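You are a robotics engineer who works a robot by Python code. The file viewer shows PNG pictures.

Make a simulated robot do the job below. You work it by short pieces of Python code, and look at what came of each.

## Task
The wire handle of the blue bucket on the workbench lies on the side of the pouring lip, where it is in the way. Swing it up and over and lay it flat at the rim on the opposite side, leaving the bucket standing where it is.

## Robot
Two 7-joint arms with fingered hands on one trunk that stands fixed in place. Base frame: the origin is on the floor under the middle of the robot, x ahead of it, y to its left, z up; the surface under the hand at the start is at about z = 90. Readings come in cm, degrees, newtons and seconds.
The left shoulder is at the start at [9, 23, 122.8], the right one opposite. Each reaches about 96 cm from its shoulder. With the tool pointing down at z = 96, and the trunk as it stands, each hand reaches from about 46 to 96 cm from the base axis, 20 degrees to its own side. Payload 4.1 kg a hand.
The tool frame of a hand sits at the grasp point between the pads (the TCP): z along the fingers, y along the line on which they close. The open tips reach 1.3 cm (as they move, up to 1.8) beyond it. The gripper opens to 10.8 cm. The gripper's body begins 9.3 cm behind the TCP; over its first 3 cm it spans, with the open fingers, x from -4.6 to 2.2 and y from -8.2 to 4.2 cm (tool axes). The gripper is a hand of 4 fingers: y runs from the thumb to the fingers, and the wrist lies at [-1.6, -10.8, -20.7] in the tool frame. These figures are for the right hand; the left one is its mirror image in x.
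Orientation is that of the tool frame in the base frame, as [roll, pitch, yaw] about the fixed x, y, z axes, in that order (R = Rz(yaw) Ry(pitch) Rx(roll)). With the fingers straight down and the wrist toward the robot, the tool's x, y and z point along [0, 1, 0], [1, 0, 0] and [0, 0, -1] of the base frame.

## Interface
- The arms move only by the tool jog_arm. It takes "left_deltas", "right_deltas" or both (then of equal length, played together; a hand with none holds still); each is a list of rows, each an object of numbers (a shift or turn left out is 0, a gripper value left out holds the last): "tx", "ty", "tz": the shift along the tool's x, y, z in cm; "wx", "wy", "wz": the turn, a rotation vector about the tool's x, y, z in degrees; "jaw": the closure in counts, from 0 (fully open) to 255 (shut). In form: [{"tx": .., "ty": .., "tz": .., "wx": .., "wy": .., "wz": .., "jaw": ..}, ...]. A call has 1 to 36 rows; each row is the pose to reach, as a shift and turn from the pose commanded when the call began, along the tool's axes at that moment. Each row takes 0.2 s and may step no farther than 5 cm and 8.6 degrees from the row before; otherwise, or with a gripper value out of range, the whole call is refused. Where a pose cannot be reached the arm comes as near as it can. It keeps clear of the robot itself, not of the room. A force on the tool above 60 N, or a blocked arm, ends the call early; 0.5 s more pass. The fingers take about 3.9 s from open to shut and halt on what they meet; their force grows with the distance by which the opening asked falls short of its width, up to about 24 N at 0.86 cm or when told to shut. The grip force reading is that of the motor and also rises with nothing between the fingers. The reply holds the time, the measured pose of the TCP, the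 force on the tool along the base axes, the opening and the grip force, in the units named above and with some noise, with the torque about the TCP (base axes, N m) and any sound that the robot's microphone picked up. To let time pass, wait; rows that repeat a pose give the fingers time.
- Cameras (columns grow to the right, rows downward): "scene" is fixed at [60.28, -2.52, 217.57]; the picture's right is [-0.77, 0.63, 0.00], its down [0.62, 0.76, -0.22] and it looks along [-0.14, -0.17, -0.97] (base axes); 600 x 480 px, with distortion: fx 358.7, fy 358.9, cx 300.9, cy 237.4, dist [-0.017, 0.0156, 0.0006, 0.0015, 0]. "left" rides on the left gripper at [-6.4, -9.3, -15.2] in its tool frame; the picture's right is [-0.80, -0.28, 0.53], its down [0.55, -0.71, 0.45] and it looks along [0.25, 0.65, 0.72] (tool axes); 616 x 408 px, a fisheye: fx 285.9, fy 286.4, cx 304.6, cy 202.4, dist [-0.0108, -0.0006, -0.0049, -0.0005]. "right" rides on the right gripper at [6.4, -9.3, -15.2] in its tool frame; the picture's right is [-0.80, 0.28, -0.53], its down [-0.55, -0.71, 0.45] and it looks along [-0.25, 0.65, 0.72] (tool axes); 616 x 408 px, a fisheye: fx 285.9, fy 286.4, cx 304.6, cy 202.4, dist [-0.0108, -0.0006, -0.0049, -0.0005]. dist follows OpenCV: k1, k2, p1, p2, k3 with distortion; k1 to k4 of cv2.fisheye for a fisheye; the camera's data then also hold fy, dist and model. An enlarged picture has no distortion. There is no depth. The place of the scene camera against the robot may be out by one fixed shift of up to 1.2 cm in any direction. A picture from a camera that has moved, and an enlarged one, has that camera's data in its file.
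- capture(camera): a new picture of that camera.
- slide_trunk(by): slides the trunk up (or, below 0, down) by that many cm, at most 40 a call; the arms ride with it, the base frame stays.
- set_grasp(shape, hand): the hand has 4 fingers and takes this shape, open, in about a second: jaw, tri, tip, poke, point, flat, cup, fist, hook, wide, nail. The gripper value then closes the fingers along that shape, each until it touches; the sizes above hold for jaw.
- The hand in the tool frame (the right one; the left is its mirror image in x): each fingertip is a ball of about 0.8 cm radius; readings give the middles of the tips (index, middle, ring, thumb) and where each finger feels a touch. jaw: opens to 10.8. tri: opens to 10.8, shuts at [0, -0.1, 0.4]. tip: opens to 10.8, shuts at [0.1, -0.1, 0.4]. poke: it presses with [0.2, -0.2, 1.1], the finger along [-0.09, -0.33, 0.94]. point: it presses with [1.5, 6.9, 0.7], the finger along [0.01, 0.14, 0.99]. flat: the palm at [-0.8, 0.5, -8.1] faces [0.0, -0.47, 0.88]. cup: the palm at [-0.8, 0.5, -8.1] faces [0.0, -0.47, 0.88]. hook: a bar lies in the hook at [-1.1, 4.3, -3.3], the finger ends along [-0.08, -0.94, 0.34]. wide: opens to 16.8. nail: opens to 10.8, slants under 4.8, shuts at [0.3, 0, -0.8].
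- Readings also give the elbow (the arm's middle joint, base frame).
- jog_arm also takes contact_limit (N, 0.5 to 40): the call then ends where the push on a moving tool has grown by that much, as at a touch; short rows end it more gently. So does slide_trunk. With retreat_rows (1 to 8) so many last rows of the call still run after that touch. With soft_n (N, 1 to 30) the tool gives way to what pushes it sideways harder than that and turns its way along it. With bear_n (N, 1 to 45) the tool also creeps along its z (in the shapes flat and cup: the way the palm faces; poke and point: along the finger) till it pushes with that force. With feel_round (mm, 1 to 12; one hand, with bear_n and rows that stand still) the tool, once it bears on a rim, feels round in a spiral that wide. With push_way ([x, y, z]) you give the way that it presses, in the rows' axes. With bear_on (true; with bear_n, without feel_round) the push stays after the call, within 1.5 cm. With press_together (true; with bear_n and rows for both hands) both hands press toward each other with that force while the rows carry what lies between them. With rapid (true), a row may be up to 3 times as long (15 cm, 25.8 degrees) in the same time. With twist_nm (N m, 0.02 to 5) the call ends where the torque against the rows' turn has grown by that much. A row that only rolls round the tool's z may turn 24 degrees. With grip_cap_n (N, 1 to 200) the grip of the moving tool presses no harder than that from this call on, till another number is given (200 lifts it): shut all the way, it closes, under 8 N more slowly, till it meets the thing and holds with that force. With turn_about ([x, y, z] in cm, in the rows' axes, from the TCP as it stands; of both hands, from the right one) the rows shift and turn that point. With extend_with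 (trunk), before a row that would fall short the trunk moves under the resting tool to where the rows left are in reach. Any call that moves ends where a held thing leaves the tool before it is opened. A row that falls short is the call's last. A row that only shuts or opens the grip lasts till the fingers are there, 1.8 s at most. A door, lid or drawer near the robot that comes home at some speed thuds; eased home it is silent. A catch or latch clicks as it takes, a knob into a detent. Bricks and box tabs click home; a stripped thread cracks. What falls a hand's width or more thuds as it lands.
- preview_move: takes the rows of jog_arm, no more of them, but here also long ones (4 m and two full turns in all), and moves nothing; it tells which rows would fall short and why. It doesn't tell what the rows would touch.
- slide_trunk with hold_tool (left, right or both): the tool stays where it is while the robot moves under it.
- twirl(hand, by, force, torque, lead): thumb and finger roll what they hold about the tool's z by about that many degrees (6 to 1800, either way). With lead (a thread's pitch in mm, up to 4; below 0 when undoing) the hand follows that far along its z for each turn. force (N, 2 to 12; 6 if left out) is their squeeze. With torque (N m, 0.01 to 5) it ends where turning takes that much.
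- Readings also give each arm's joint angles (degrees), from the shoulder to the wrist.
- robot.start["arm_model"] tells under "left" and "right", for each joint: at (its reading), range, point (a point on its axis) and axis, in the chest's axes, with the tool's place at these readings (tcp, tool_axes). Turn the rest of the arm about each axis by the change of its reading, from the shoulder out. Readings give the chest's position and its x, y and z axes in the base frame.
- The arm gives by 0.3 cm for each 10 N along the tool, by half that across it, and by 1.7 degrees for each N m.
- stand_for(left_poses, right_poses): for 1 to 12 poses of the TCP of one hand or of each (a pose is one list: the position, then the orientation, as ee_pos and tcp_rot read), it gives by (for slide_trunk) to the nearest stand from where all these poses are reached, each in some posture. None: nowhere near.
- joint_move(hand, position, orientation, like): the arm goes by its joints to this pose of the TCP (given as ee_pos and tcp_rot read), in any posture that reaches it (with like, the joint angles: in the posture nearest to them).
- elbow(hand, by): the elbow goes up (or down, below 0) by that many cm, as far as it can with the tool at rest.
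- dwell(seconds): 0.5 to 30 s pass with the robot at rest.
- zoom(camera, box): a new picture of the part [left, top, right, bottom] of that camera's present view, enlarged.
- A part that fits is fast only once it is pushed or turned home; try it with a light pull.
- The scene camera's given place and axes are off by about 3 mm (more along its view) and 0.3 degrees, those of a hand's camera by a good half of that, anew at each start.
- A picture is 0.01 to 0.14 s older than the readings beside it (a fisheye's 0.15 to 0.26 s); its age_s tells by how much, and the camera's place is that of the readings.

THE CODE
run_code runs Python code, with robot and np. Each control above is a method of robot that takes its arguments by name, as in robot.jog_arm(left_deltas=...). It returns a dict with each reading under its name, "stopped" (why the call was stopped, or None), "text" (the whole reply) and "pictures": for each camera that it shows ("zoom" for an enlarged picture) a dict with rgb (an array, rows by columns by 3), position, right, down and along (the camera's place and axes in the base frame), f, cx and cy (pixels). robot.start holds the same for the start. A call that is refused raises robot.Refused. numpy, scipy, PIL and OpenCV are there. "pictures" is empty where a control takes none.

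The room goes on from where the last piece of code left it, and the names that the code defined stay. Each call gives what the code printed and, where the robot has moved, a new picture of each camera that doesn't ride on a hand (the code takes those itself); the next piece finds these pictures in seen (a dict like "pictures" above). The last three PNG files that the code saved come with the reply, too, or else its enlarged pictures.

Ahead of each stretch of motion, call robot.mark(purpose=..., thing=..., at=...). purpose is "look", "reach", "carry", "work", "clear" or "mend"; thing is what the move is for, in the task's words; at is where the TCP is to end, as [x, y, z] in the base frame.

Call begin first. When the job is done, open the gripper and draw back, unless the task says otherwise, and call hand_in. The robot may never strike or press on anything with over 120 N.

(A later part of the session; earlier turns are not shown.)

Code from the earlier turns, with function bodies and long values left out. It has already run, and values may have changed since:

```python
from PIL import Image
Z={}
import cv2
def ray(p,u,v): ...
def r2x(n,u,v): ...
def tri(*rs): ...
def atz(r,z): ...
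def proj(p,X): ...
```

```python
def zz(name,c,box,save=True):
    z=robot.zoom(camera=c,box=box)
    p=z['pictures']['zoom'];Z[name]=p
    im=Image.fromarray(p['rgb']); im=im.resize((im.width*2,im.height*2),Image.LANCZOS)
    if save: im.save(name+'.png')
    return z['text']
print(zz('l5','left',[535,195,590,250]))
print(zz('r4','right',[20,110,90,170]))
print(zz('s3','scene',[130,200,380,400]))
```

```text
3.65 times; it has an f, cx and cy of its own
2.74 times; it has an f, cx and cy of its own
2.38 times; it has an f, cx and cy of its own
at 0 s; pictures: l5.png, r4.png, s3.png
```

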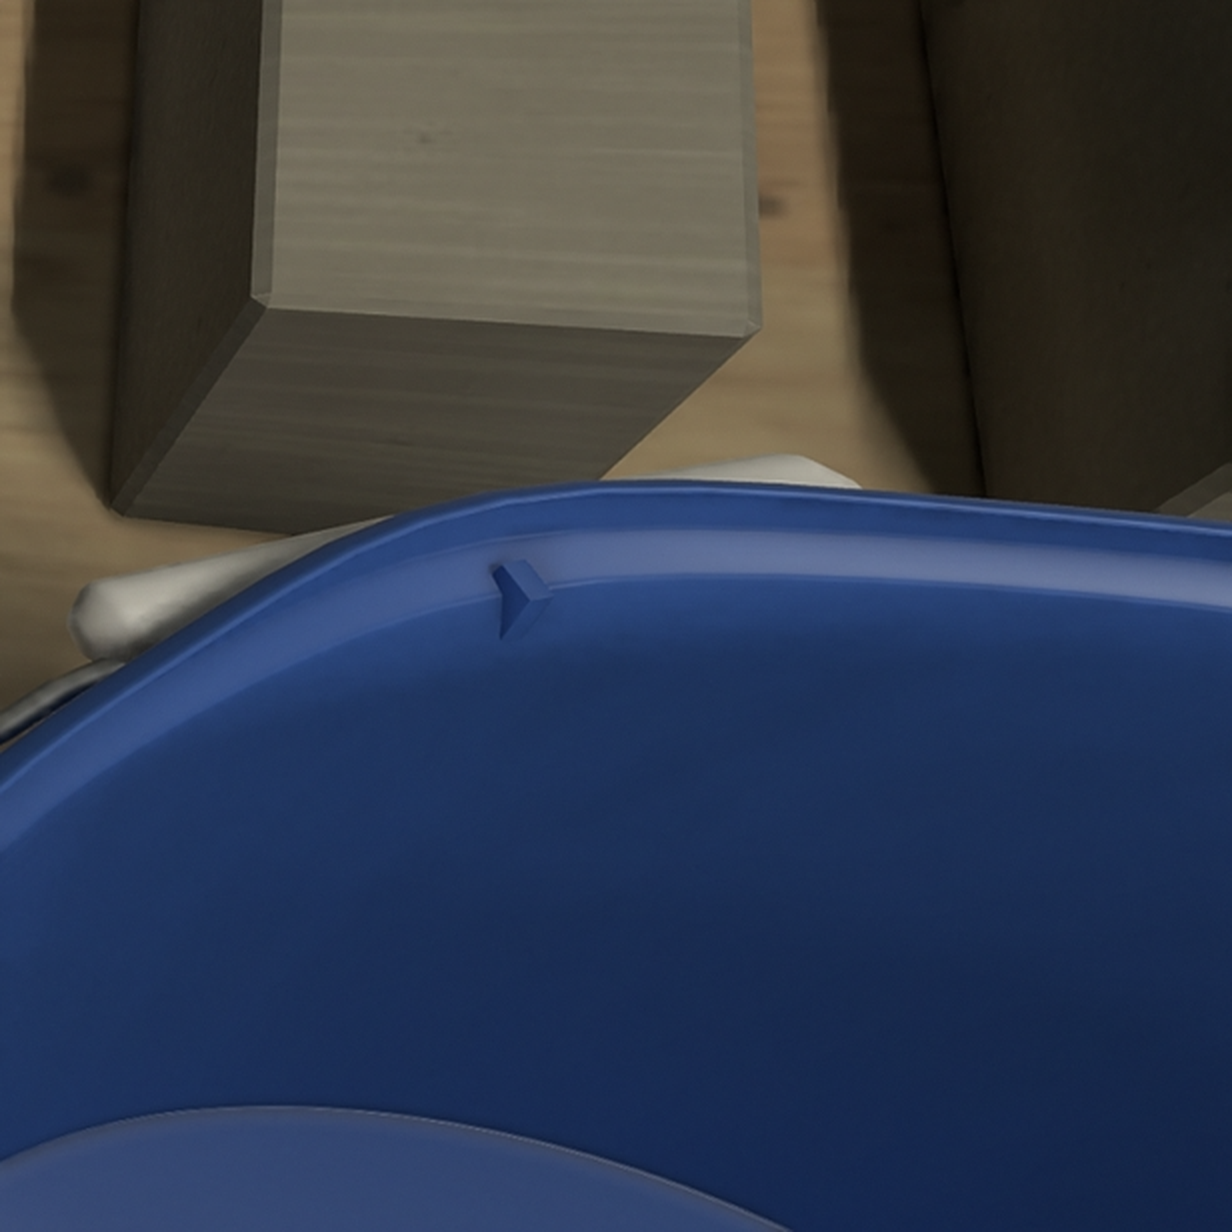

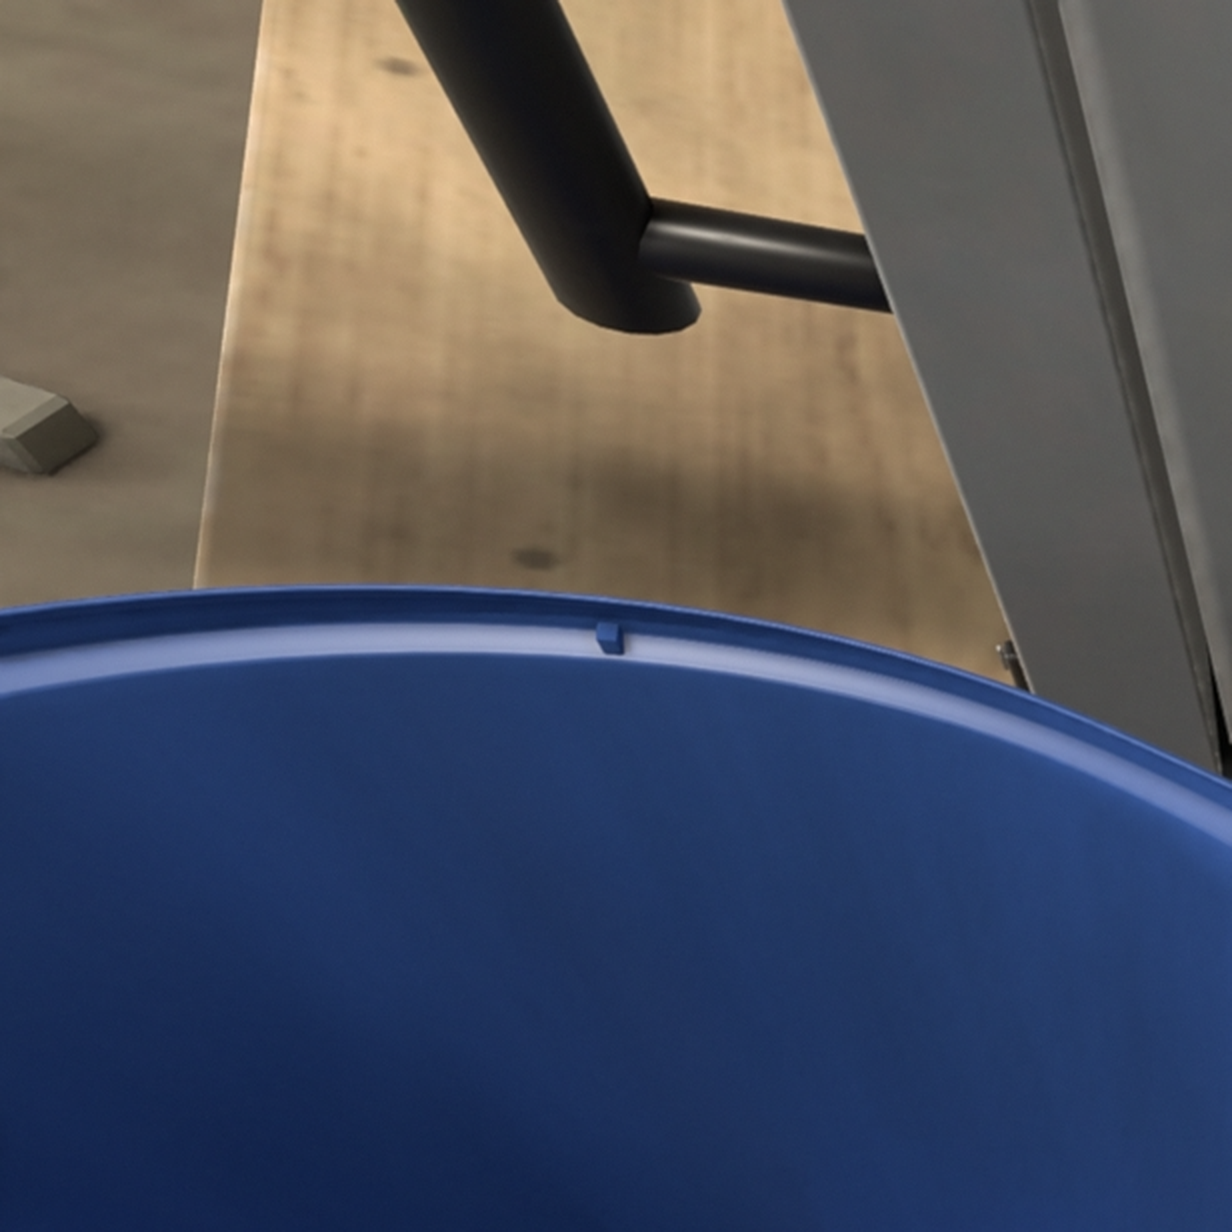

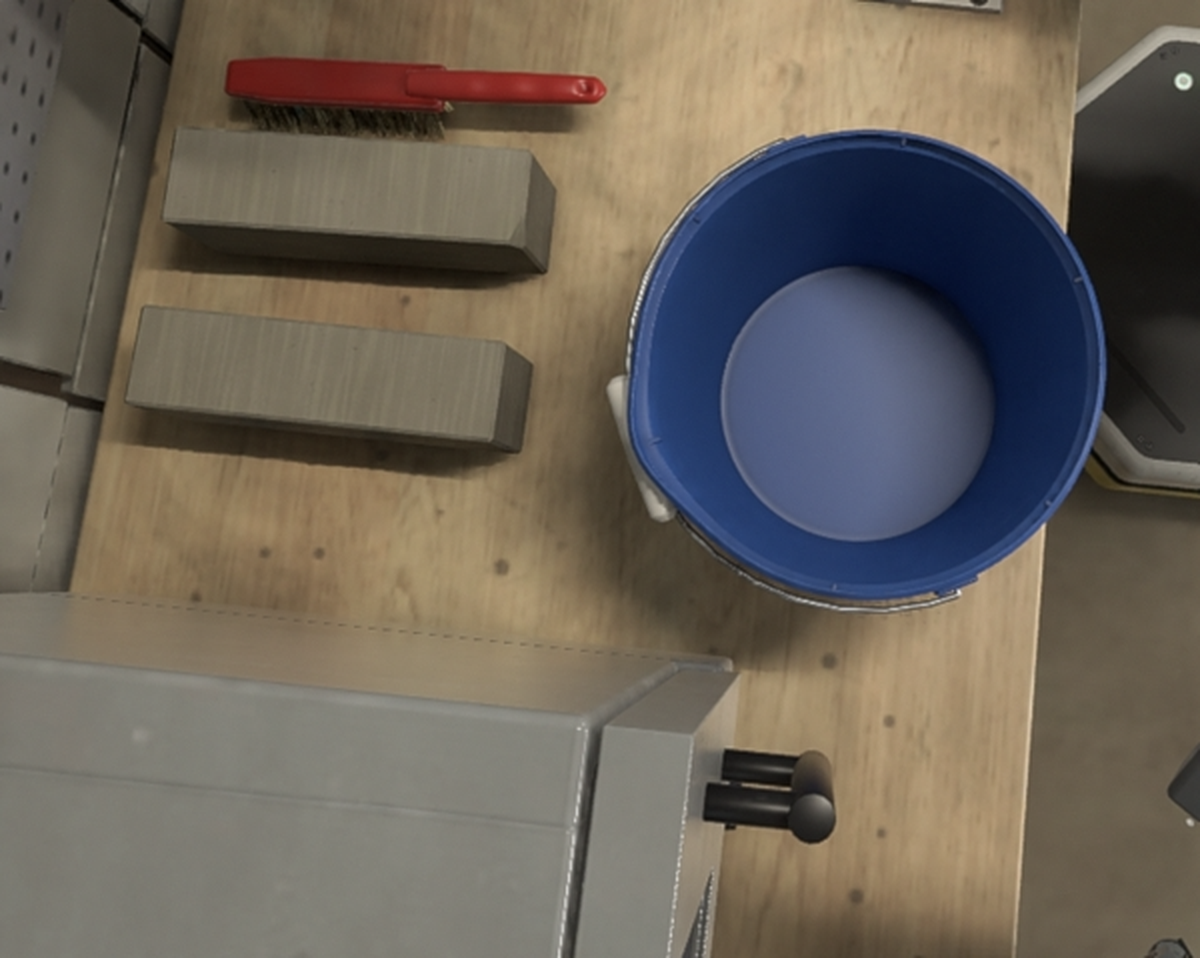

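```python
from scipy.optimize import least_squares
from scipy.spatial.transform import Rotation as Rot
def camk(n): return {'s':0,'l':1,'r':2}[n[0]]
def cray(q,n,u,v):
    o,d=r2x(n,u,v);k=camk(n)
    return o+q[6*k:6*k+3],Rot.from_rotvec(np.radians(q[6*k+3:6*k+6])).apply(d)
names=['cx','cy','yaw','zp','wp','rr','zr','zb']
free={'k1':([70,-8],[('s3',502,567),('l3',165,60)]),'k2':([57,0],[('s3',829,661),('l',456,265)]),'k3':([57,0],[('s3',889,721),('l',403,298)]),'k4':([57,0],[('s3',856,897),('l',283,244)])}
free3={'blk':([70,-20,96],[('s3',493,443),('l5',260,300),('r',447,612)]),'blk2':([70,-20,96],[('s3',504,342),('l5',752,330)]),'hd':([65,5,130],[('s3',813,817),('l',346,77)])}
def unpack(x):
    return x[:18],dict(zip(names,x[18:26]))
def res(x,verb=False):
    q,m=unpack(x);out=[]
    def P(r,a,z): return np.array([m['cx']+r*np.cos(np.radians(m['yaw']+a)),m['cy']+r*np.sin(np.radians(m['yaw']+a)),z])
    def ob(X,n,u,v,s=0.06):
        o,d=cray(q,n,u,v);e=np.cross(X-o,d)
        if verb: print(n,u,v,np.linalg.norm(e).round(2))
        out.extend(e/s)
    ob(P(m['wp'],-90,m['zp']),'s',475,79);ob(P(m['wp'],-90,m['zp']),'r3',620,727)
    ob(P(m['wp'],90,m['zp']),'s',790,893);ob(P(m['wp'],90,m['zp']),'l4',372,706)
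    for a,obs in [(0,[('s2',481,510),('r2',648,519),('l5',540,597)]),(60,[('s',567,876),('l3',361,1010),('r4',609,627)]),(120,[('s',947,730)]),(180,[('s',997,332)]),(240,[('s',690,87)]),(300,[('s',326,223)])]:
        for o in obs: ob(P(m['rr'],a,m['zr']),*o,s=0.08)
    i=26
    for k,(x0,obs) in free.items():
        for o in obs: ob(np.r_[x[i:i+2],m['zb']],*o,s=0.12)
        i+=2
    for k,(x0,obs) in free3.items():
        for o in obs: ob(x[i:i+3],*o,s=0.6 if o[0]=='r' else 0.15)
        i+=3
    out.extend(q/np.array([.7,.7,.8,.25,.25,.25]+[.17]*3+[.2]*3+[.17]*3+[.2]*3))
    return np.array(out)
x0=np.r_[np.zeros(18),50,-10,-19,115,14.8,13,116,90,sum([v[0] for v in free.values()],[]),sum([v[0] for v in free3.values()],[])]
s=least_squares(res,x0);q,m=unpack(s.x);res(s.x,True)
print(q.round(2).reshape(3,6),{k:round(v,2) for k,v in m.items()},s.x[26:].round(1))
print(np.sqrt(np.diag(np.linalg.inv(s.jac.T@s.jac)))[18:26].round(2))
C=np.array([m['cx'],m['cy'],m['zp']]);ya=np.radians(m['yaw']);U=np.array([np.cos(ya),np.sin(ya),0]);V=np.array([-np.sin(ya),np.cos(ya),0]);W=np.array([0,0,1.])
B=np.array([U,V,W])
def loc(X): return (B@(np.array(X)-C)).round(2)
def cr(*a): return cray(q,*a)
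# grip silhouettes: planes containing V direction
def line2d(n,u,v):
    o,d=cr(n,u,v);o=B@(o-C);d=B@d
    return o[[0,2]],d[[0,2]]/np.linalg.norm(d[[0,2]])
for a in [('s2',292,338),('s2',449,790),('r2',775,515),('r2',898,662),('r2',640,380),('l3',740,224),('l3',1140,135),('l5',780,456),('l5',100,579)]:
    o,d=line2d(*a);print(a,'u at z=0',(o[0]-o[1]*d[0]/d[1]).round(2),'slope',(d[0]/d[1]).round(3))
print('lip')
for a in [('s2',386,548),('r2',752,490),('l5',490,493)]:
    o,d=line2d(*a);print(a,'u at z=0',(o[0]-o[1]*d[0]/d[1]).round(2),'slope',(d[0]/d[1]).round(3))
```

```text
s 475 79 0.05
r3 620 727 0.03
s 790 893 0.03
l4 372 706 0.02
s2 481 510 0.04
r2 648 519 0.11
l5 540 597 0.05
s 567 876 0.03
l3 361 1010 0.02
r4 609 627 0.12
s 947 730 0.08
s 997 332 0.05
s 690 87 0.07
s 326 223 0.06
s3 502 567 0.01
l3 165 60 0.01
s3 829 661 0.02
l 456 265 0.02
s3 889 721 0.03
l 403 298 0.03
s3 856 897 0.01
l 283 244 0.02
s3 493 443 0.1
l5 260 300 0.09
r 447 612 1.35
s3 504 342 0.01
l5 752 330 0.01
s3 813 817 0.01
l 346 77 0.01
[[ 0.08 -0.35 -0.21 -0.08  0.05 -0.08]
 [ 0.    0.01  0.03  0.06 -0.02  0.01]
 [-0.01  0.01 -0.02 -0.12 -0.03  0.05]] {'cx': np.float64(50.2), 'cy': np.float64(-10.83), 'yaw': np.float64(-18.55), 'zp': np.float64(114.81), 'wp': np.float64(14.62), 'rr': np.float64(13.27), 'zr': np.float64(115.74), 'zb': np.float64(89.65)} [ 78.  -18.1  63.7   2.   63.    8.   72.3  15.5  71.8 -23.6 102.1  67.3
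 -28.5 101.7  67.4   5.1 135.8]
[0.17 0.17 0.16 0.42 0.09 0.09 0.36 0.97]
('s2', 292, 338) u at z=0 15.3 slope -0.08
('s2', 449, 790) u at z=0 15.32 slope -0.08
('r2', 775, 515) u at z=0 15.19 slope -0.312
('r2', 898, 662) u at z=0 15.03 slope -0.308
('r2', 640, 380) u at z=0 15.04 slope -0.308
('l3', 740, 224) u at z=0 15.08 slope -0.321
('l3', 1140, 135) u at z=0 15.24 slope -0.324
('l5', 780, 456) u at z=0 15.02 slope -0.32
('l5', 100, 579) u at z=0 15.1 slope -0.322
lip
('s2', 386, 548) u at z=0 14.98 slope -0.077
('r2', 752, 490) u at z=0 15.19 slope -0.312
('l5', 490, 493) u at z=0 15.3 slope -0.326
at 0 s; pictures: none, as the robot has not moved
```

```python
rimpts=[('s',620,61),('s',800,93),('s',930,183),('s',1030,350),('s',1053,470),('s',1030,630),('s',945,767),('s',650,902),('s',480,875),('s',380,825),
('r3',200,880),('r3',400,782),('r3',750,583),('r3',900,428),('r4',400,585),('r4',100,596),('r4',800,629),('r4',1100,720),('l4',340,250),('l4',375,480),('l4',620,975),('l4',800,1220),('l3',310,850),('l',900,668),('l',1150,793)]
def rres(x):
    out=[]
    a=np.radians(np.arange(0,360,.1));circ=np.c_[C[0]+x[0]*np.cos(a),C[1]+x[0]*np.sin(a),np.full(len(a),x[1])]
    for pt in rimpts:
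        o,d=cr(*pt);dist=np.linalg.norm(np.cross(circ-o,d),axis=1).min()
        sg=np.sign(np.linalg.norm((o+d*(x[1]-o[2])/d[2]-C)[:2])-x[0])
        out.append(sg*dist-x[2])
    return np.array(out)
sr=least_squares(rres,[13.8,116,.3]);print(sr.x.round(2),sr.fun.round(2))
for a in [('s2',326,290),('s2',516,800),('s2',292,335),('s2',455,795),('r2',868,695),('l3',735,285)]:
    print(a,loc(atz(cr(*a),C[2]-1.2)))
# wire points on a sphere of radius wp
for a in [('r2',878,865),('r2',866,1008),('r2',824,1133),('r3',960,440),('r3',862,555),('r3',745,652),('l3',182,1035),('l3',232,835),('l3',338,660),('l3',490,508),('l3',680,380),('l4',257,320)]:
    o,d=cr(*a);o=o-C;b=o@d;disc=b*b-(o@o-m['wp']**2)
    print(a,[loc(C+o+d*t) for t in (-b-np.sqrt(max(disc,0)),-b+np.sqrt(max(disc,0)))],disc>0)
print('furnace base',atz(cr('s3',732,660),89.65),atz(cr('s3',70,592),89.65))
print('furnace top',tri(cr('s3',585,722),cr('r',252,122)),tri(cr('s3',693,737),cr('r',135,48)))
def Rt(tilt,lean=0):
    # tilt>0: hand body stands off toward +U
    R0=np.c_[-U,V,-W]
    return Rot.from_rotvec(V*np.radians(tilt)).as_matrix()@R0
def pose(p,R): return list(map(float,p))+list(map(float,Rot.from_matrix(R).as_euler('xyz',degrees=True)))
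def G(th,r=14.55): return C+r*(np.cos(np.radians(th))*U+np.sin(np.radians(th))*W)
for t0,t1 in [(0,0),(10,-20),(20,-30),(15,-45)]:
    ps=[pose(G(th),Rt(t0+(t1-t0)*(th+5)/190)) for th in np.linspace(-5,185,9)]
    print(t0,t1,robot.stand_for(right_poses=ps)['text'])
```

```text
[1.3980e+01 1.1601e+02 4.0000e-02] [-0.01  0.13  0.1  -0.02  0.    0.07 -0.   -0.1  -0.07  0.06  0.28 -0.03
  0.08 -0.07 -0.02  0.02 -0.07  0.   -0.09 -0.04 -0.09 -0.03 -0.   -0.11
  0.  ]
('s2', 326, 290) [14.59 -4.6  -1.2 ]
('s2', 516, 800) [14.43  4.51 -1.2 ]
('s2', 292, 335) [15.38 -4.09 -1.2 ]
('s2', 455, 795) [15.35  4.08 -1.2 ]
('r2', 868, 695) [14.56 -3.99 -1.2 ]
('l3', 735, 285) [14.73  4.15 -1.2 ]
('r2', 878, 865) [array([12.09, -8.18,  0.85]), array([12.61, -7.28, -1.28])] True
('r2', 866, 1008) [array([10.7 , -9.93, -0.79]), array([10.92, -9.53, -1.89])] True
('r2', 824, 1133) [array([  8.95, -11.47,  -1.39]), array([  9.22, -10.95,  -2.98])] True
('r3', 960, 440) [array([  6.78, -12.94,  -0.49]), array([  7.36, -11.51,  -5.21])] True
('r3', 862, 555) [array([  4.3 , -13.95,  -0.73]), array([  4.65, -12.46,  -6.06])] True
('r3', 745, 652) [array([  1.99, -14.47,  -0.6 ]), array([  2.08, -12.83,  -6.69])] True
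('l3', 182, 1035) [array([ 6.73, 12.98, -0.2 ]), array([ 6.98, 12.71, -1.89])] True
('l3', 232, 835) [array([ 8.95, 11.56, -0.45]), array([ 8.95, 11.56, -0.45])] False
('l3', 338, 660) [array([10.36, 10.2 ,  1.52]), array([10.95,  9.62, -1.05])] True
('l3', 490, 508) [array([11.4 ,  8.61,  3.11]), array([12.52,  7.47, -1.15])] True
('l3', 680, 380) [array([12.07,  6.93,  4.49]), array([13.63,  5.21, -0.97])] True
('l4', 257, 320) [array([ 4.17, 14.01, -0.14]), array([ 4.44, 13.63, -2.89])] True
furnace base [69.1  -2.41 89.65] [103.33 -36.59  89.65]
furnace top (array([ 71.04,  -4.45, 147.68]), [0.03, 0.03]) (array([ 68.15,  -1.36, 147.67]), [0.06, 0.06])
0 0 by: 0.0
10 -20 by: -10.0
20 -30 by: -20.0
15 -45 by: None
at 0 s; pictures: scene
```

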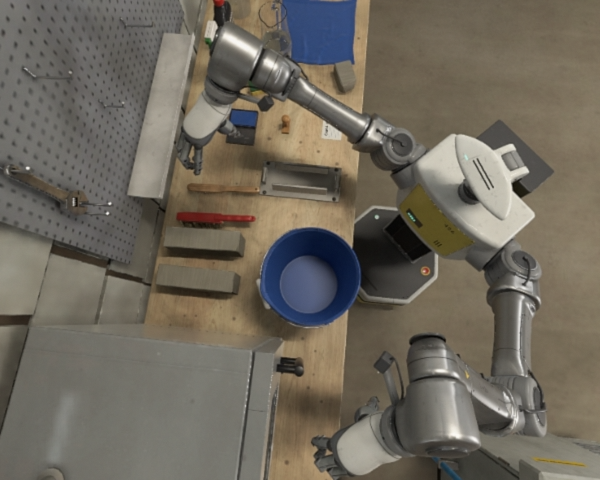

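```python
G0=G(-4.7)
robot.mark(purpose='reach',thing='wire handle of the blue bucket',at=G0.round(1).tolist())
r=robot.set_grasp(shape='tip',hand='right');print(r['text'])
def cur(r): return np.array(r['right_ee_pos'],float),Rot.from_euler('xyz',r['right_tcp_rot'],degrees=True).as_matrix()
def rows(p0,R0,poses,jaws=None):
    out=[]
    for i,(p,R) in enumerate(poses):
        t=R0.T@(p-p0);w=np.degrees(Rot.from_matrix(R0.T@R).as_rotvec())
        d=dict(zip(['tx','ty','tz','wx','wy','wz'],map(float,np.r_[t,w])))
        if jaws is not None and jaws[i] is not None: d['jaw']=jaws[i]
        out.append(d)
    return out
pc,Rc=cur(r)
for t0,t1 in [(0,0),(12,-10),(12,-20)]:
    ps=[(G0+10*W,Rt(t0))]+[(G(th),Rt(t0+(t1-t0)*(th+5)/190)) for th in np.linspace(-5,185,20)]
    print(t0,t1,robot.preview_move(right_deltas=rows(pc,Rc,ps))['text'])
p=robot.capture(camera='right')['pictures']['right'];Image.fromarray(p['rgb']).resize((1232,816),Image.LANCZOS).save('right.png')
zz('s4','scene',[160,90,260,190])
```

```text
t: 0.9
left_ee_pos: [65.71, 15.49, 148.31]
left_tcp_rot: [-180.0, -0.1, 90.1]
left_wrist_force: [0.0, 0.2, -0.4]
left_torque: [0.0, -0.01, -0.01]
left_gripper_width: 10.76
left_finger_force: 0.0
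left_shape: jaw
left_fingertips: [[-0.95, 6.02, 0.4], [0.99, 6.05, 0.33], [2.76, 6.24, 0.02], [0.73, -6.14, 0.25]]
left_joint angles: [115.2, 47.3, -48.3, 74.0, 78.9, -111.1, 49.3]
left_elbow: [39.08, 34.53, 143.79]
right_ee_pos: [52.1, -42.89, 144.19]
right_tcp_rot: [-179.9, -0.1, 90.0]
right_wrist_force: [0.0, 0.2, -0.2]
right_torque: [-0.03, -0.02, 0.02]
right_gripper_width: 9.99
right_finger_force: 0.1
right_shape: tip
right_fingertips: [[0.17, 6.15, 0.29], [-0.97, -0.49, -4.66], [-2.82, -0.82, -5.64], [-0.73, -6.17, 0.19]]
right_joint angles: [93.8, 83.2, -27.6, 97.1, 92.8, -115.4, 37.8]
right_elbow: [25.88, -55.08, 135.79]
trunk travel left (down, up): [-70.5, 23.5]
chest position: [0.35, -0.1, 119.79]
chest axes: [[1.0, 0.0, -0.0039], [0.0, 1.0, 0.0011], [0.0039, -0.0011, 1.0]]
0 0 right hand would fall short: row 20, 21 (row 20: joint 4, 5 at its end (1 is at the shoulder); short by 0.7 cm and 0.0 degrees; another posture of the arm reaches the last pose; with extend_with the robot looks for a place from which the rows are in reach)
right fingertips at the last pose, as now bent (base frame): [[38.3, -0.3, 113.2], [37.2, -6.8, 118.5], [38.7, -7.7, 119.3], [35.1, -12.1, 113.3]]
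12 -10 right hand would fall short: row 18, 19, 20, 21 (row 18: joint 1, 4 at its end (1 is at the shoulder); short by 0.7 cm and 0.0 degrees; another posture of the arm reaches the last pose; with extend_with the robot looks for a place from which the rows are in reach)
right fingertips at the last pose, as now bent (base frame): [[38.4, -0.3, 113.2], [36.3, -6.5, 118.7], [37.7, -7.3, 119.8], [35.1, -12.1, 113.5]]
12 -20 right hand would fall short: row 17, 18, 19, 20, 21 (row 17: joint 4, 6 at its end (1 is at the shoulder); short by 1.7 cm and 1.0 degrees; another posture of the arm reaches the last pose; with extend_with the robot looks for a place from which the rows are in reach)
right fingertips at the last pose, as now bent (base frame): [[38.4, -0.4, 113.2], [35.5, -6.2, 118.7], [36.6, -6.9, 120.0], [35.1, -12.1, 113.6]]
at 3 s; pictures: scene, right.png, s4.png
```

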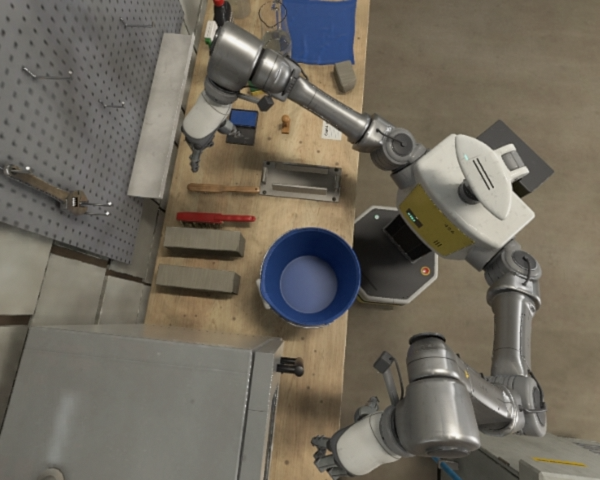

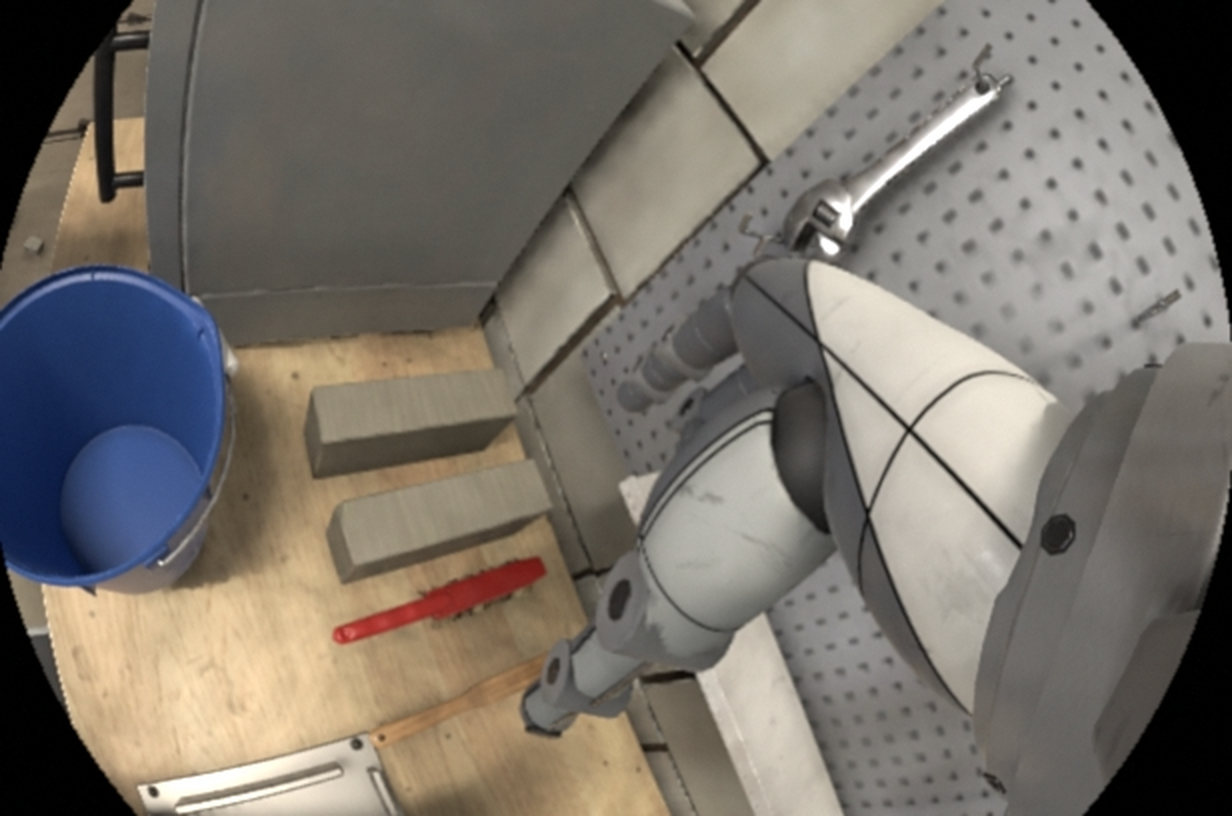

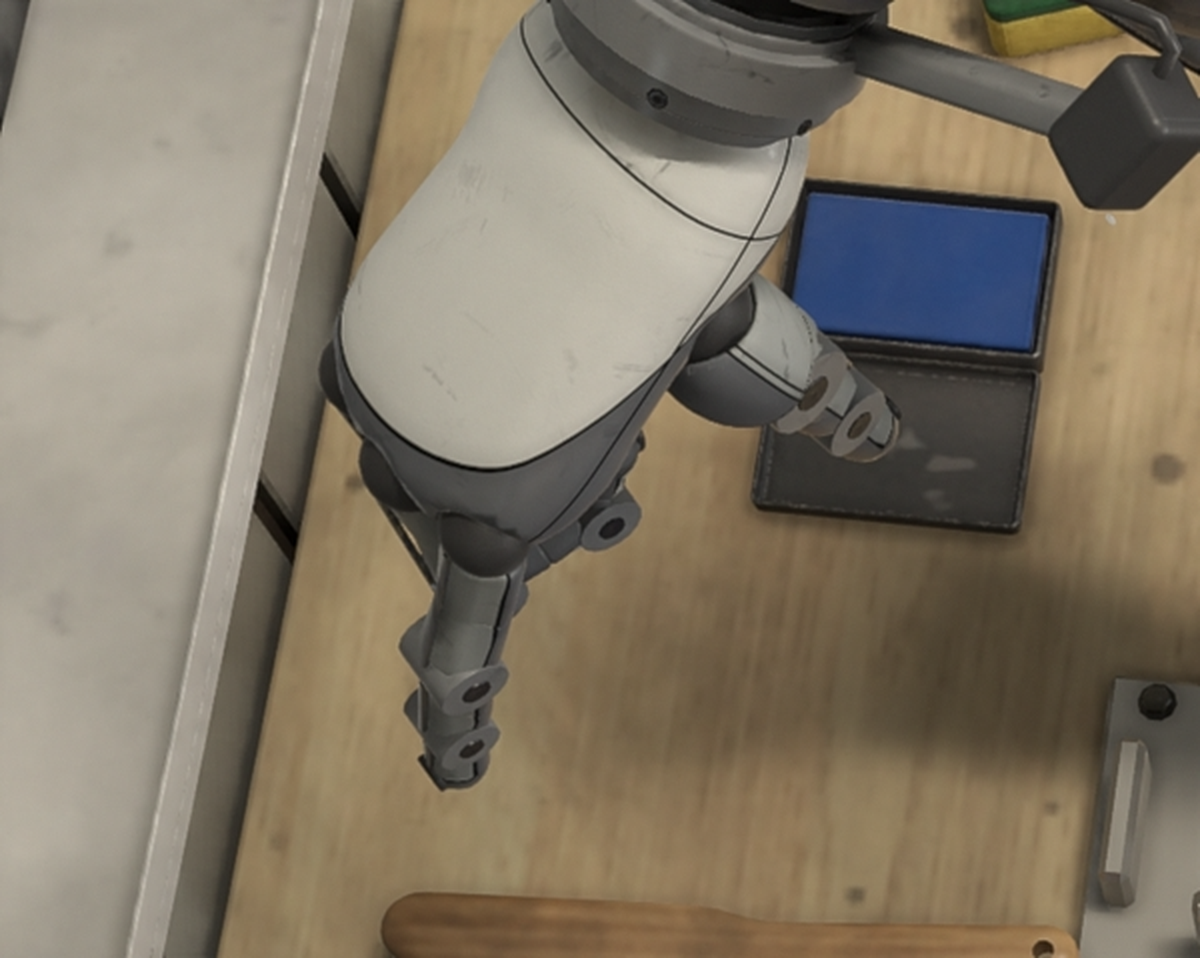

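```python
am=robot.start['arm_model']['right']
def fk(qd):
    T=np.eye(4);pts=[]
    for a0,a,pt,ax in zip(am['at'],qd,am['point'],am['axis']):
        pts.append((T@np.r_[pt,1])[:3])
        Rm=Rot.from_rotvec(np.array(ax)*np.radians(a-a0)).as_matrix();M=np.eye(4);M[:3,:3]=Rm;M[:3,3]=pt-Rm@pt;T=T@M
    return (T@np.r_[am['tcp'],1])[:3],T[:3,:3]@np.array(am['tool_axes']).T,np.array(pts)
for dz in [0,6,10,14,18]:
  for t0,t1 in [(10,0),(10,-6),(10,-12)]:
    ps=[(G0+(10+dz)*W,Rt(t0))]+[(G(th)+dz*W,Rt(t0+(t1-t0)*(th+5)/190)) for th in np.linspace(-5,185,20)]
    ps+=[(ps[-1][0]-1*U-.5*W,ps[-1][1]),(ps[-1][0]+12*W,ps[-1][1])]
    print(dz,t0,t1,robot.preview_move(right_deltas=rows(pc,Rc,ps))['text'].split('\n')[0][:170])
```

```text
0 10 0 right hand would fall short: row 20, 21, 22, 23 (row 20: joint 4, 5 at its end (1 is at the shoulder); short by 0.5 cm and 0.0 degrees; another posture of the arm reaches
0 10 -6 right hand would fall short: row 19, 20, 21, 22, 23 (row 19: joint 1, 4 at its end (1 is at the shoulder); short by 1.3 cm and 1.0 degrees; another posture of the arm rea
0 10 -12 right hand would fall short: row 18, 19, 20, 21, 22, 23 (row 18: joint 1, 4 at its end (1 is at the shoulder); short by 1.5 cm and 1.0 degrees; another posture of the arm
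6 10 0 every row is in reach
6 10 -6 right hand would fall short: row 20, 21, 22, 23 (row 20: joint 1, 4 at its end (1 is at the shoulder); short by 0.5 cm and 0.0 degrees; another posture of the arm reaches
6 10 -12 right hand would fall short: row 19, 20, 21, 22, 23 (row 19: joint 4 at its end (1 is at the shoulder); short by 1.5 cm and 1.0 degrees; another posture of the arm reache
10 10 0 every row is in reach
10 10 -6 right hand would fall short: row 22 (row 22: joint 1, 4 at its end (1 is at the shoulder); short by 1.1 cm and 0.0 degrees; another posture of the arm reaches the last po
10 10 -12 right hand would fall short: row 20, 21, 22, 23 (row 20: joint 4, 6 at its end (1 is at the shoulder); short by 0.8 cm and 0.0 degrees; another posture of the arm reaches
14 10 0 every row is in reach
14 10 -6 every row is in reach
14 10 -12 every row is in reach
18 10 0 every row is in reach
18 10 -6 every row is in reach
18 10 -12 every row is in reach
at 8 s; pictures: scene
```

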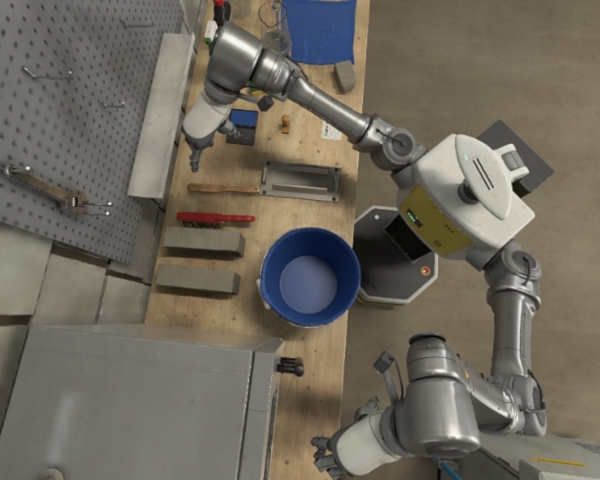

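```python
S=robot.start['pictures']['scene']
print('door edge',atz(cr('s3',665,957),147.7))
print('bench edge',atz(cr('s3',1080,10),89.65),atz(cr('s3',1015,950),89.65))
zz('s5','scene',[170,0,400,184],False)
im=cv2.resize(Z['s5']['rgb'],None,fx=2,fy=2,interpolation=cv2.INTER_CUBIC)
for X in [(25.9,-55,90),(25.9,-55,112),(52,-43,90),(58,-43,127),(40,-44,90)]:
    u,v=proj(Z['s5'],X)[0]*2;cv2.circle(im,(int(u),int(v)),6,(255,0,0),2);cv2.putText(im,str(X),(int(u)+8,int(v)),0,.5,(255,255,0))
Image.fromarray(im).save('s5.png')
zz('s6','scene',[240,330,428,480])
```

```text
door edge [ 73.85   4.23 147.7 ]
bench edge [ 17.27 -23.53  89.65] [66.01 25.19 89.65]
at 10 s; pictures: s5.png, s6.png
```

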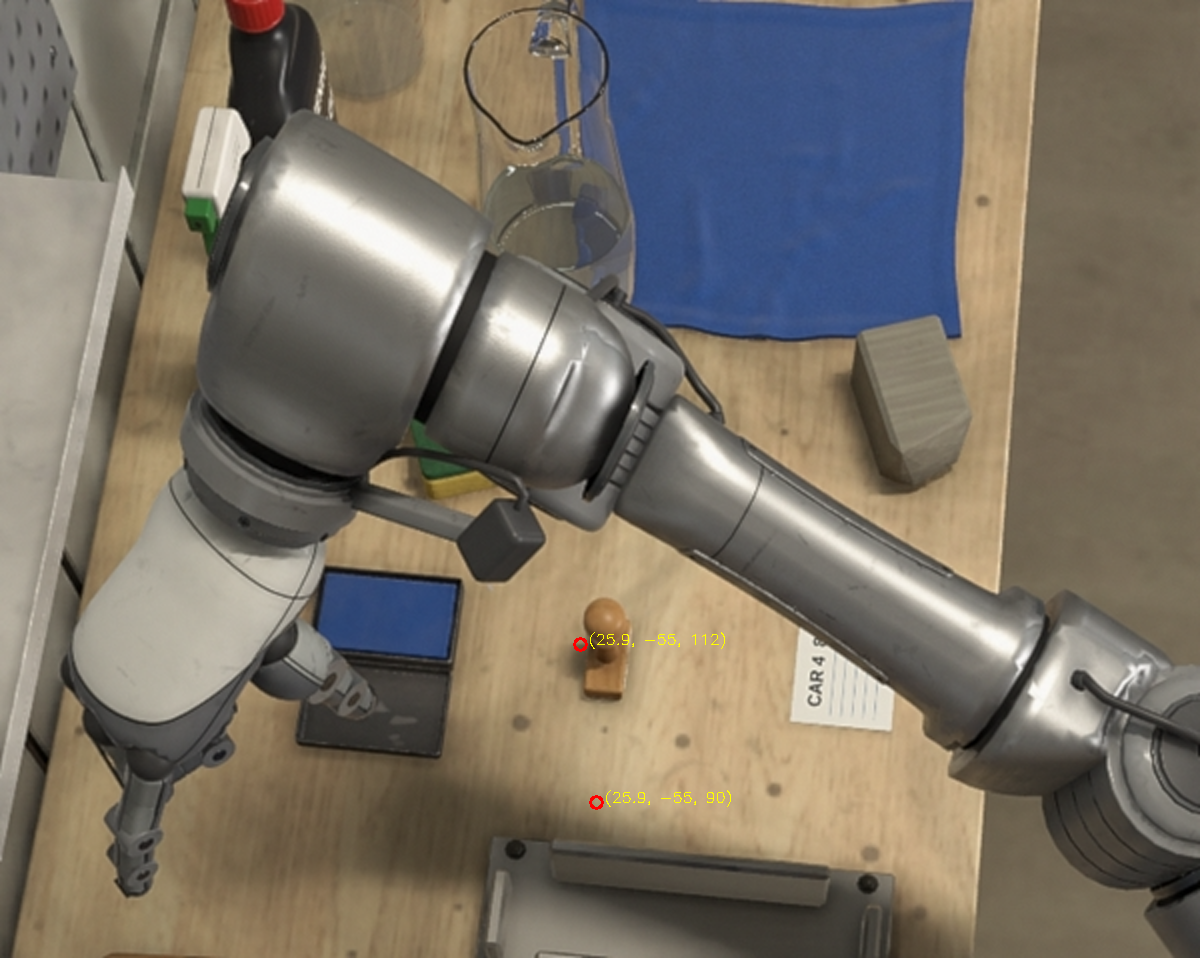

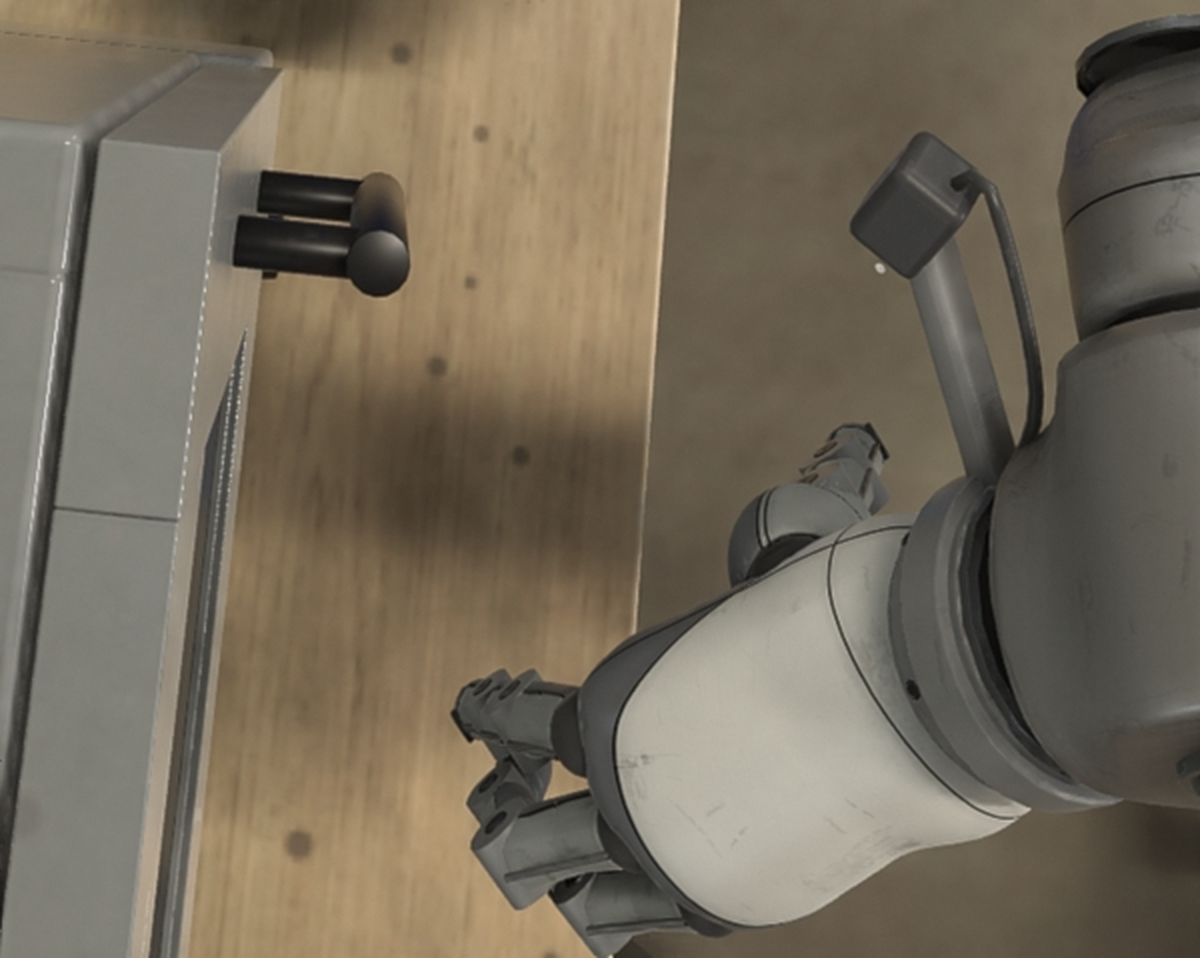

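```python
Rz=Rot.from_euler('z',4.1,degrees=True).as_matrix()
off=np.array([-0.22,0,0.26])
def PP(g,tilt):
    R=Rt(tilt)@Rz
    return g-R@off,R
dz=16
ps=[PP(G0+(8+dz)*W,12)]+[PP(G(th)+dz*W,12-20*(th+5)/190) for th in np.linspace(-5,185,20)]
ps+=[(ps[-1][0]-1*U-.5*W,ps[-1][1]),(ps[-1][0]+12*W,ps[-1][1])]
tx=robot.preview_move(right_deltas=rows(pc,Rc,ps))['text'];print(tx)
def show(r):
    print(r['stopped']);print('\n'.join(l for l in r['text'].split('\n') if not l.startswith('left') and not l.startswith('chest a')))
def ease(n):
    s=np.arange(1,n+1)/n
    return s-0.7*np.sin(2*np.pi*s)/(2*np.pi)
def line(p0,R0,p1,R1,n):
    w=Rot.from_matrix(R0.T@R1).as_rotvec()
    return [(p0+(p1-p0)*s,R0@Rot.from_rotvec(w*s).as_matrix()) for s in ease(n)]
if tx.startswith('every'):
    p1,R1=PP(G0+6.5*W+1.2*U,12)
    robot.mark(purpose='reach',thing='wire handle of the blue bucket',at=p1.round(1).tolist())
    r=robot.slide_trunk(by=-16);print(r['text'])
    if not r['stopped']:
        pc,Rc=cur(r)
        r=robot.jog_arm(right_deltas=rows(pc,Rc,line(pc,Rc,p1,R1,17)));show(r)
        p=robot.capture(camera='right')['pictures']['right'];Z['rA']=p;Image.fromarray(p['rgb']).resize((1232,816),Image.LANCZOS).save('right.png')
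```

```text
every row is in reach
right fingertips at the last pose, as now bent (base frame): [[38.5, -0.3, 141.5], [36.2, -6.5, 146.9], [37.5, -7.4, 148.0], [34.4, -11.9, 141.6]]
t: 15.2
left_ee_pos: [65.63, 15.53, 132.47]
left_tcp_rot: [-180.0, -0.1, 90.2]
left_wrist_force: [-0.3, 0.1, -0.2]
left_torque: [-0.02, -0.03, -0.03]
left_gripper_width: 10.76
left_finger_force: 0.0
left_shape: jaw
left_fingertips: [[-0.95, 6.02, 0.4], [0.99, 6.05, 0.33], [2.76, 6.24, 0.02], [0.73, -6.14, 0.25]]
left_joint angles: [115.2, 47.3, -48.3, 74.0, 78.9, -111.1, 49.3]
left_elbow: [39.17, 34.72, 127.64]
right_ee_pos: [52.01, -42.69, 128.24]
right_tcp_rot: [-179.9, -0.1, 90.0]
right_wrist_force: [0.6, 1.3, 0.1]
right_torque: [0.02, 0.0, -0.02]
right_gripper_width: 9.99
right_finger_force: 0.1
right_shape: tip
right_fingertips: [[-0.02, 6.08, 0.3], [-1.01, -0.43, -5.15], [-2.73, -0.67, -6.0], [-0.73, -6.17, 0.19]]
right_joint angles: [93.9, 83.1, -27.6, 97.0, 92.8, -115.5, 37.8]
right_elbow: [25.86, -54.76, 119.93]
trunk travel left (down, up): [-54.5, 39.5]
chest position: [0.45, -0.17, 103.81]
chest axes: [[1.0, 0.0, -0.0035], [0.0, 1.0, 0.0011], [0.0035, -0.0011, 1.0]]
None
t: 19.9
right_ee_pos: [64.84, -15.73, 120.47]
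right_tcp_rot: [-179.2, -11.9, 157.3]
right_wrist_force: [-0.8, 0.5, -0.7]
right_torque: [0.0, -0.01, -0.03]
right_gripper_width: 9.99
right_finger_force: 0.0
right_shape: tip
right_fingertips: [[-0.02, 6.08, 0.3], [-1.01, -0.43, -5.15], [-2.73, -0.67, -6.0], [-0.73, -6.17, 0.19]]
right_joint angles: [98.4, 49.6, -36.2, 68.5, 113.4, -102.8, -6.3]
right_elbow: [41.77, -38.85, 118.8]
right joints allow a turn about the tool's z of: [150.0, -30.0]
trunk travel left (down, up): [-54.5, 39.5]
chest position: [0.47, -0.05, 103.85]
at 20 s; pictures: scene, right.png
```

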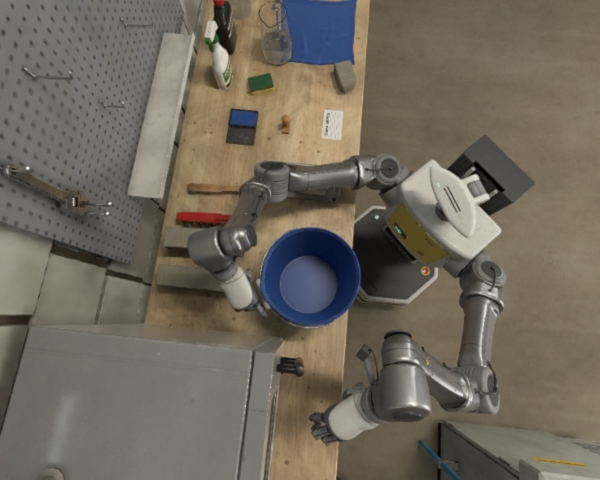

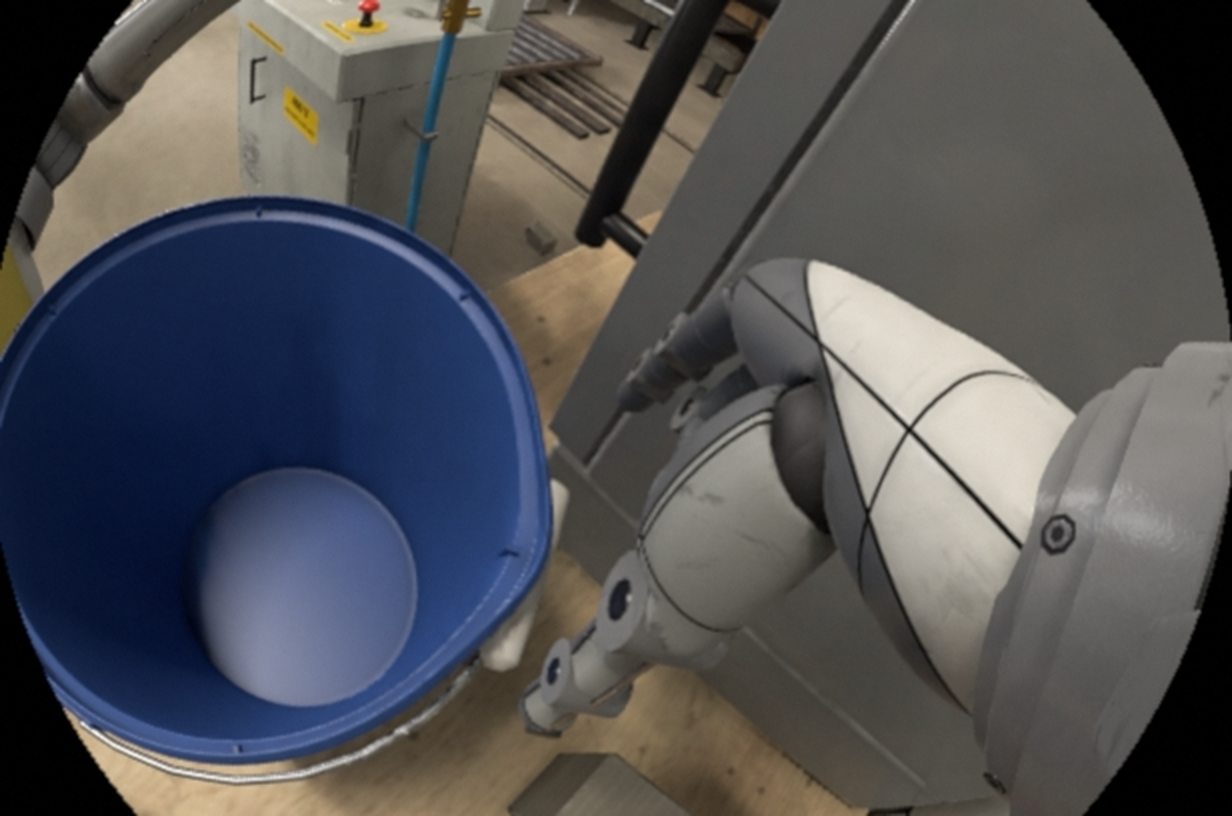

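```python
def L(u,v,w): return C+u*U+v*V+w*W
def overlay(name,th=-4.7,r=None,fn=None):
    p=Z[name];im=cv2.resize(p['rgb'],None,fx=2,fy=2,interpolation=cv2.INTER_CUBIC)
    def dots(X,col,rad=1):
        for u,v in proj(p,np.array(X))*2+.5:
            if abs(u)<1e4 and abs(v)<1e4: cv2.circle(im,(int(round(u)),int(round(v))),rad,col,-1)
    a=np.radians(np.arange(0,360,3))
    dots([L(14*np.cos(t),14*np.sin(t),1.2) for t in a],(255,255,0))
    dots([L(m['rr']*np.cos(t),m['rr']*np.sin(t),m['zr']-m['zp']) for t in np.radians(np.arange(0,360,60))],(255,0,0),2)
    e=(G(th)-C)/14.55
    dots([C+m['wp']*(np.cos(t)*e+np.sin(t)*V) for t in np.radians(np.arange(-90,91,3))],(0,255,0))
    for v in(-4.5,4.5): dots([G(th)+v*V+.9*(np.cos(t)*U+np.sin(t)*W) for t in a[::5]],(255,0,255))
    if r is not None:
        pc,Rc=cur(r);dots([pc+Rc@np.array(r['right_fingertips'][i]) for i in(0,3)],(0,255,255),3)
    Image.fromarray(im).save((fn or name)+'.png')
overlay('rA',r=r)
zz('r6','right',[200,225,330,375],False);overlay('r6',r=r)
zz('r7','right',[100,70,260,190],False);overlay('r7',r=r)
```

```text
at 23 s; pictures: rA.png, r6.png, r7.png
```

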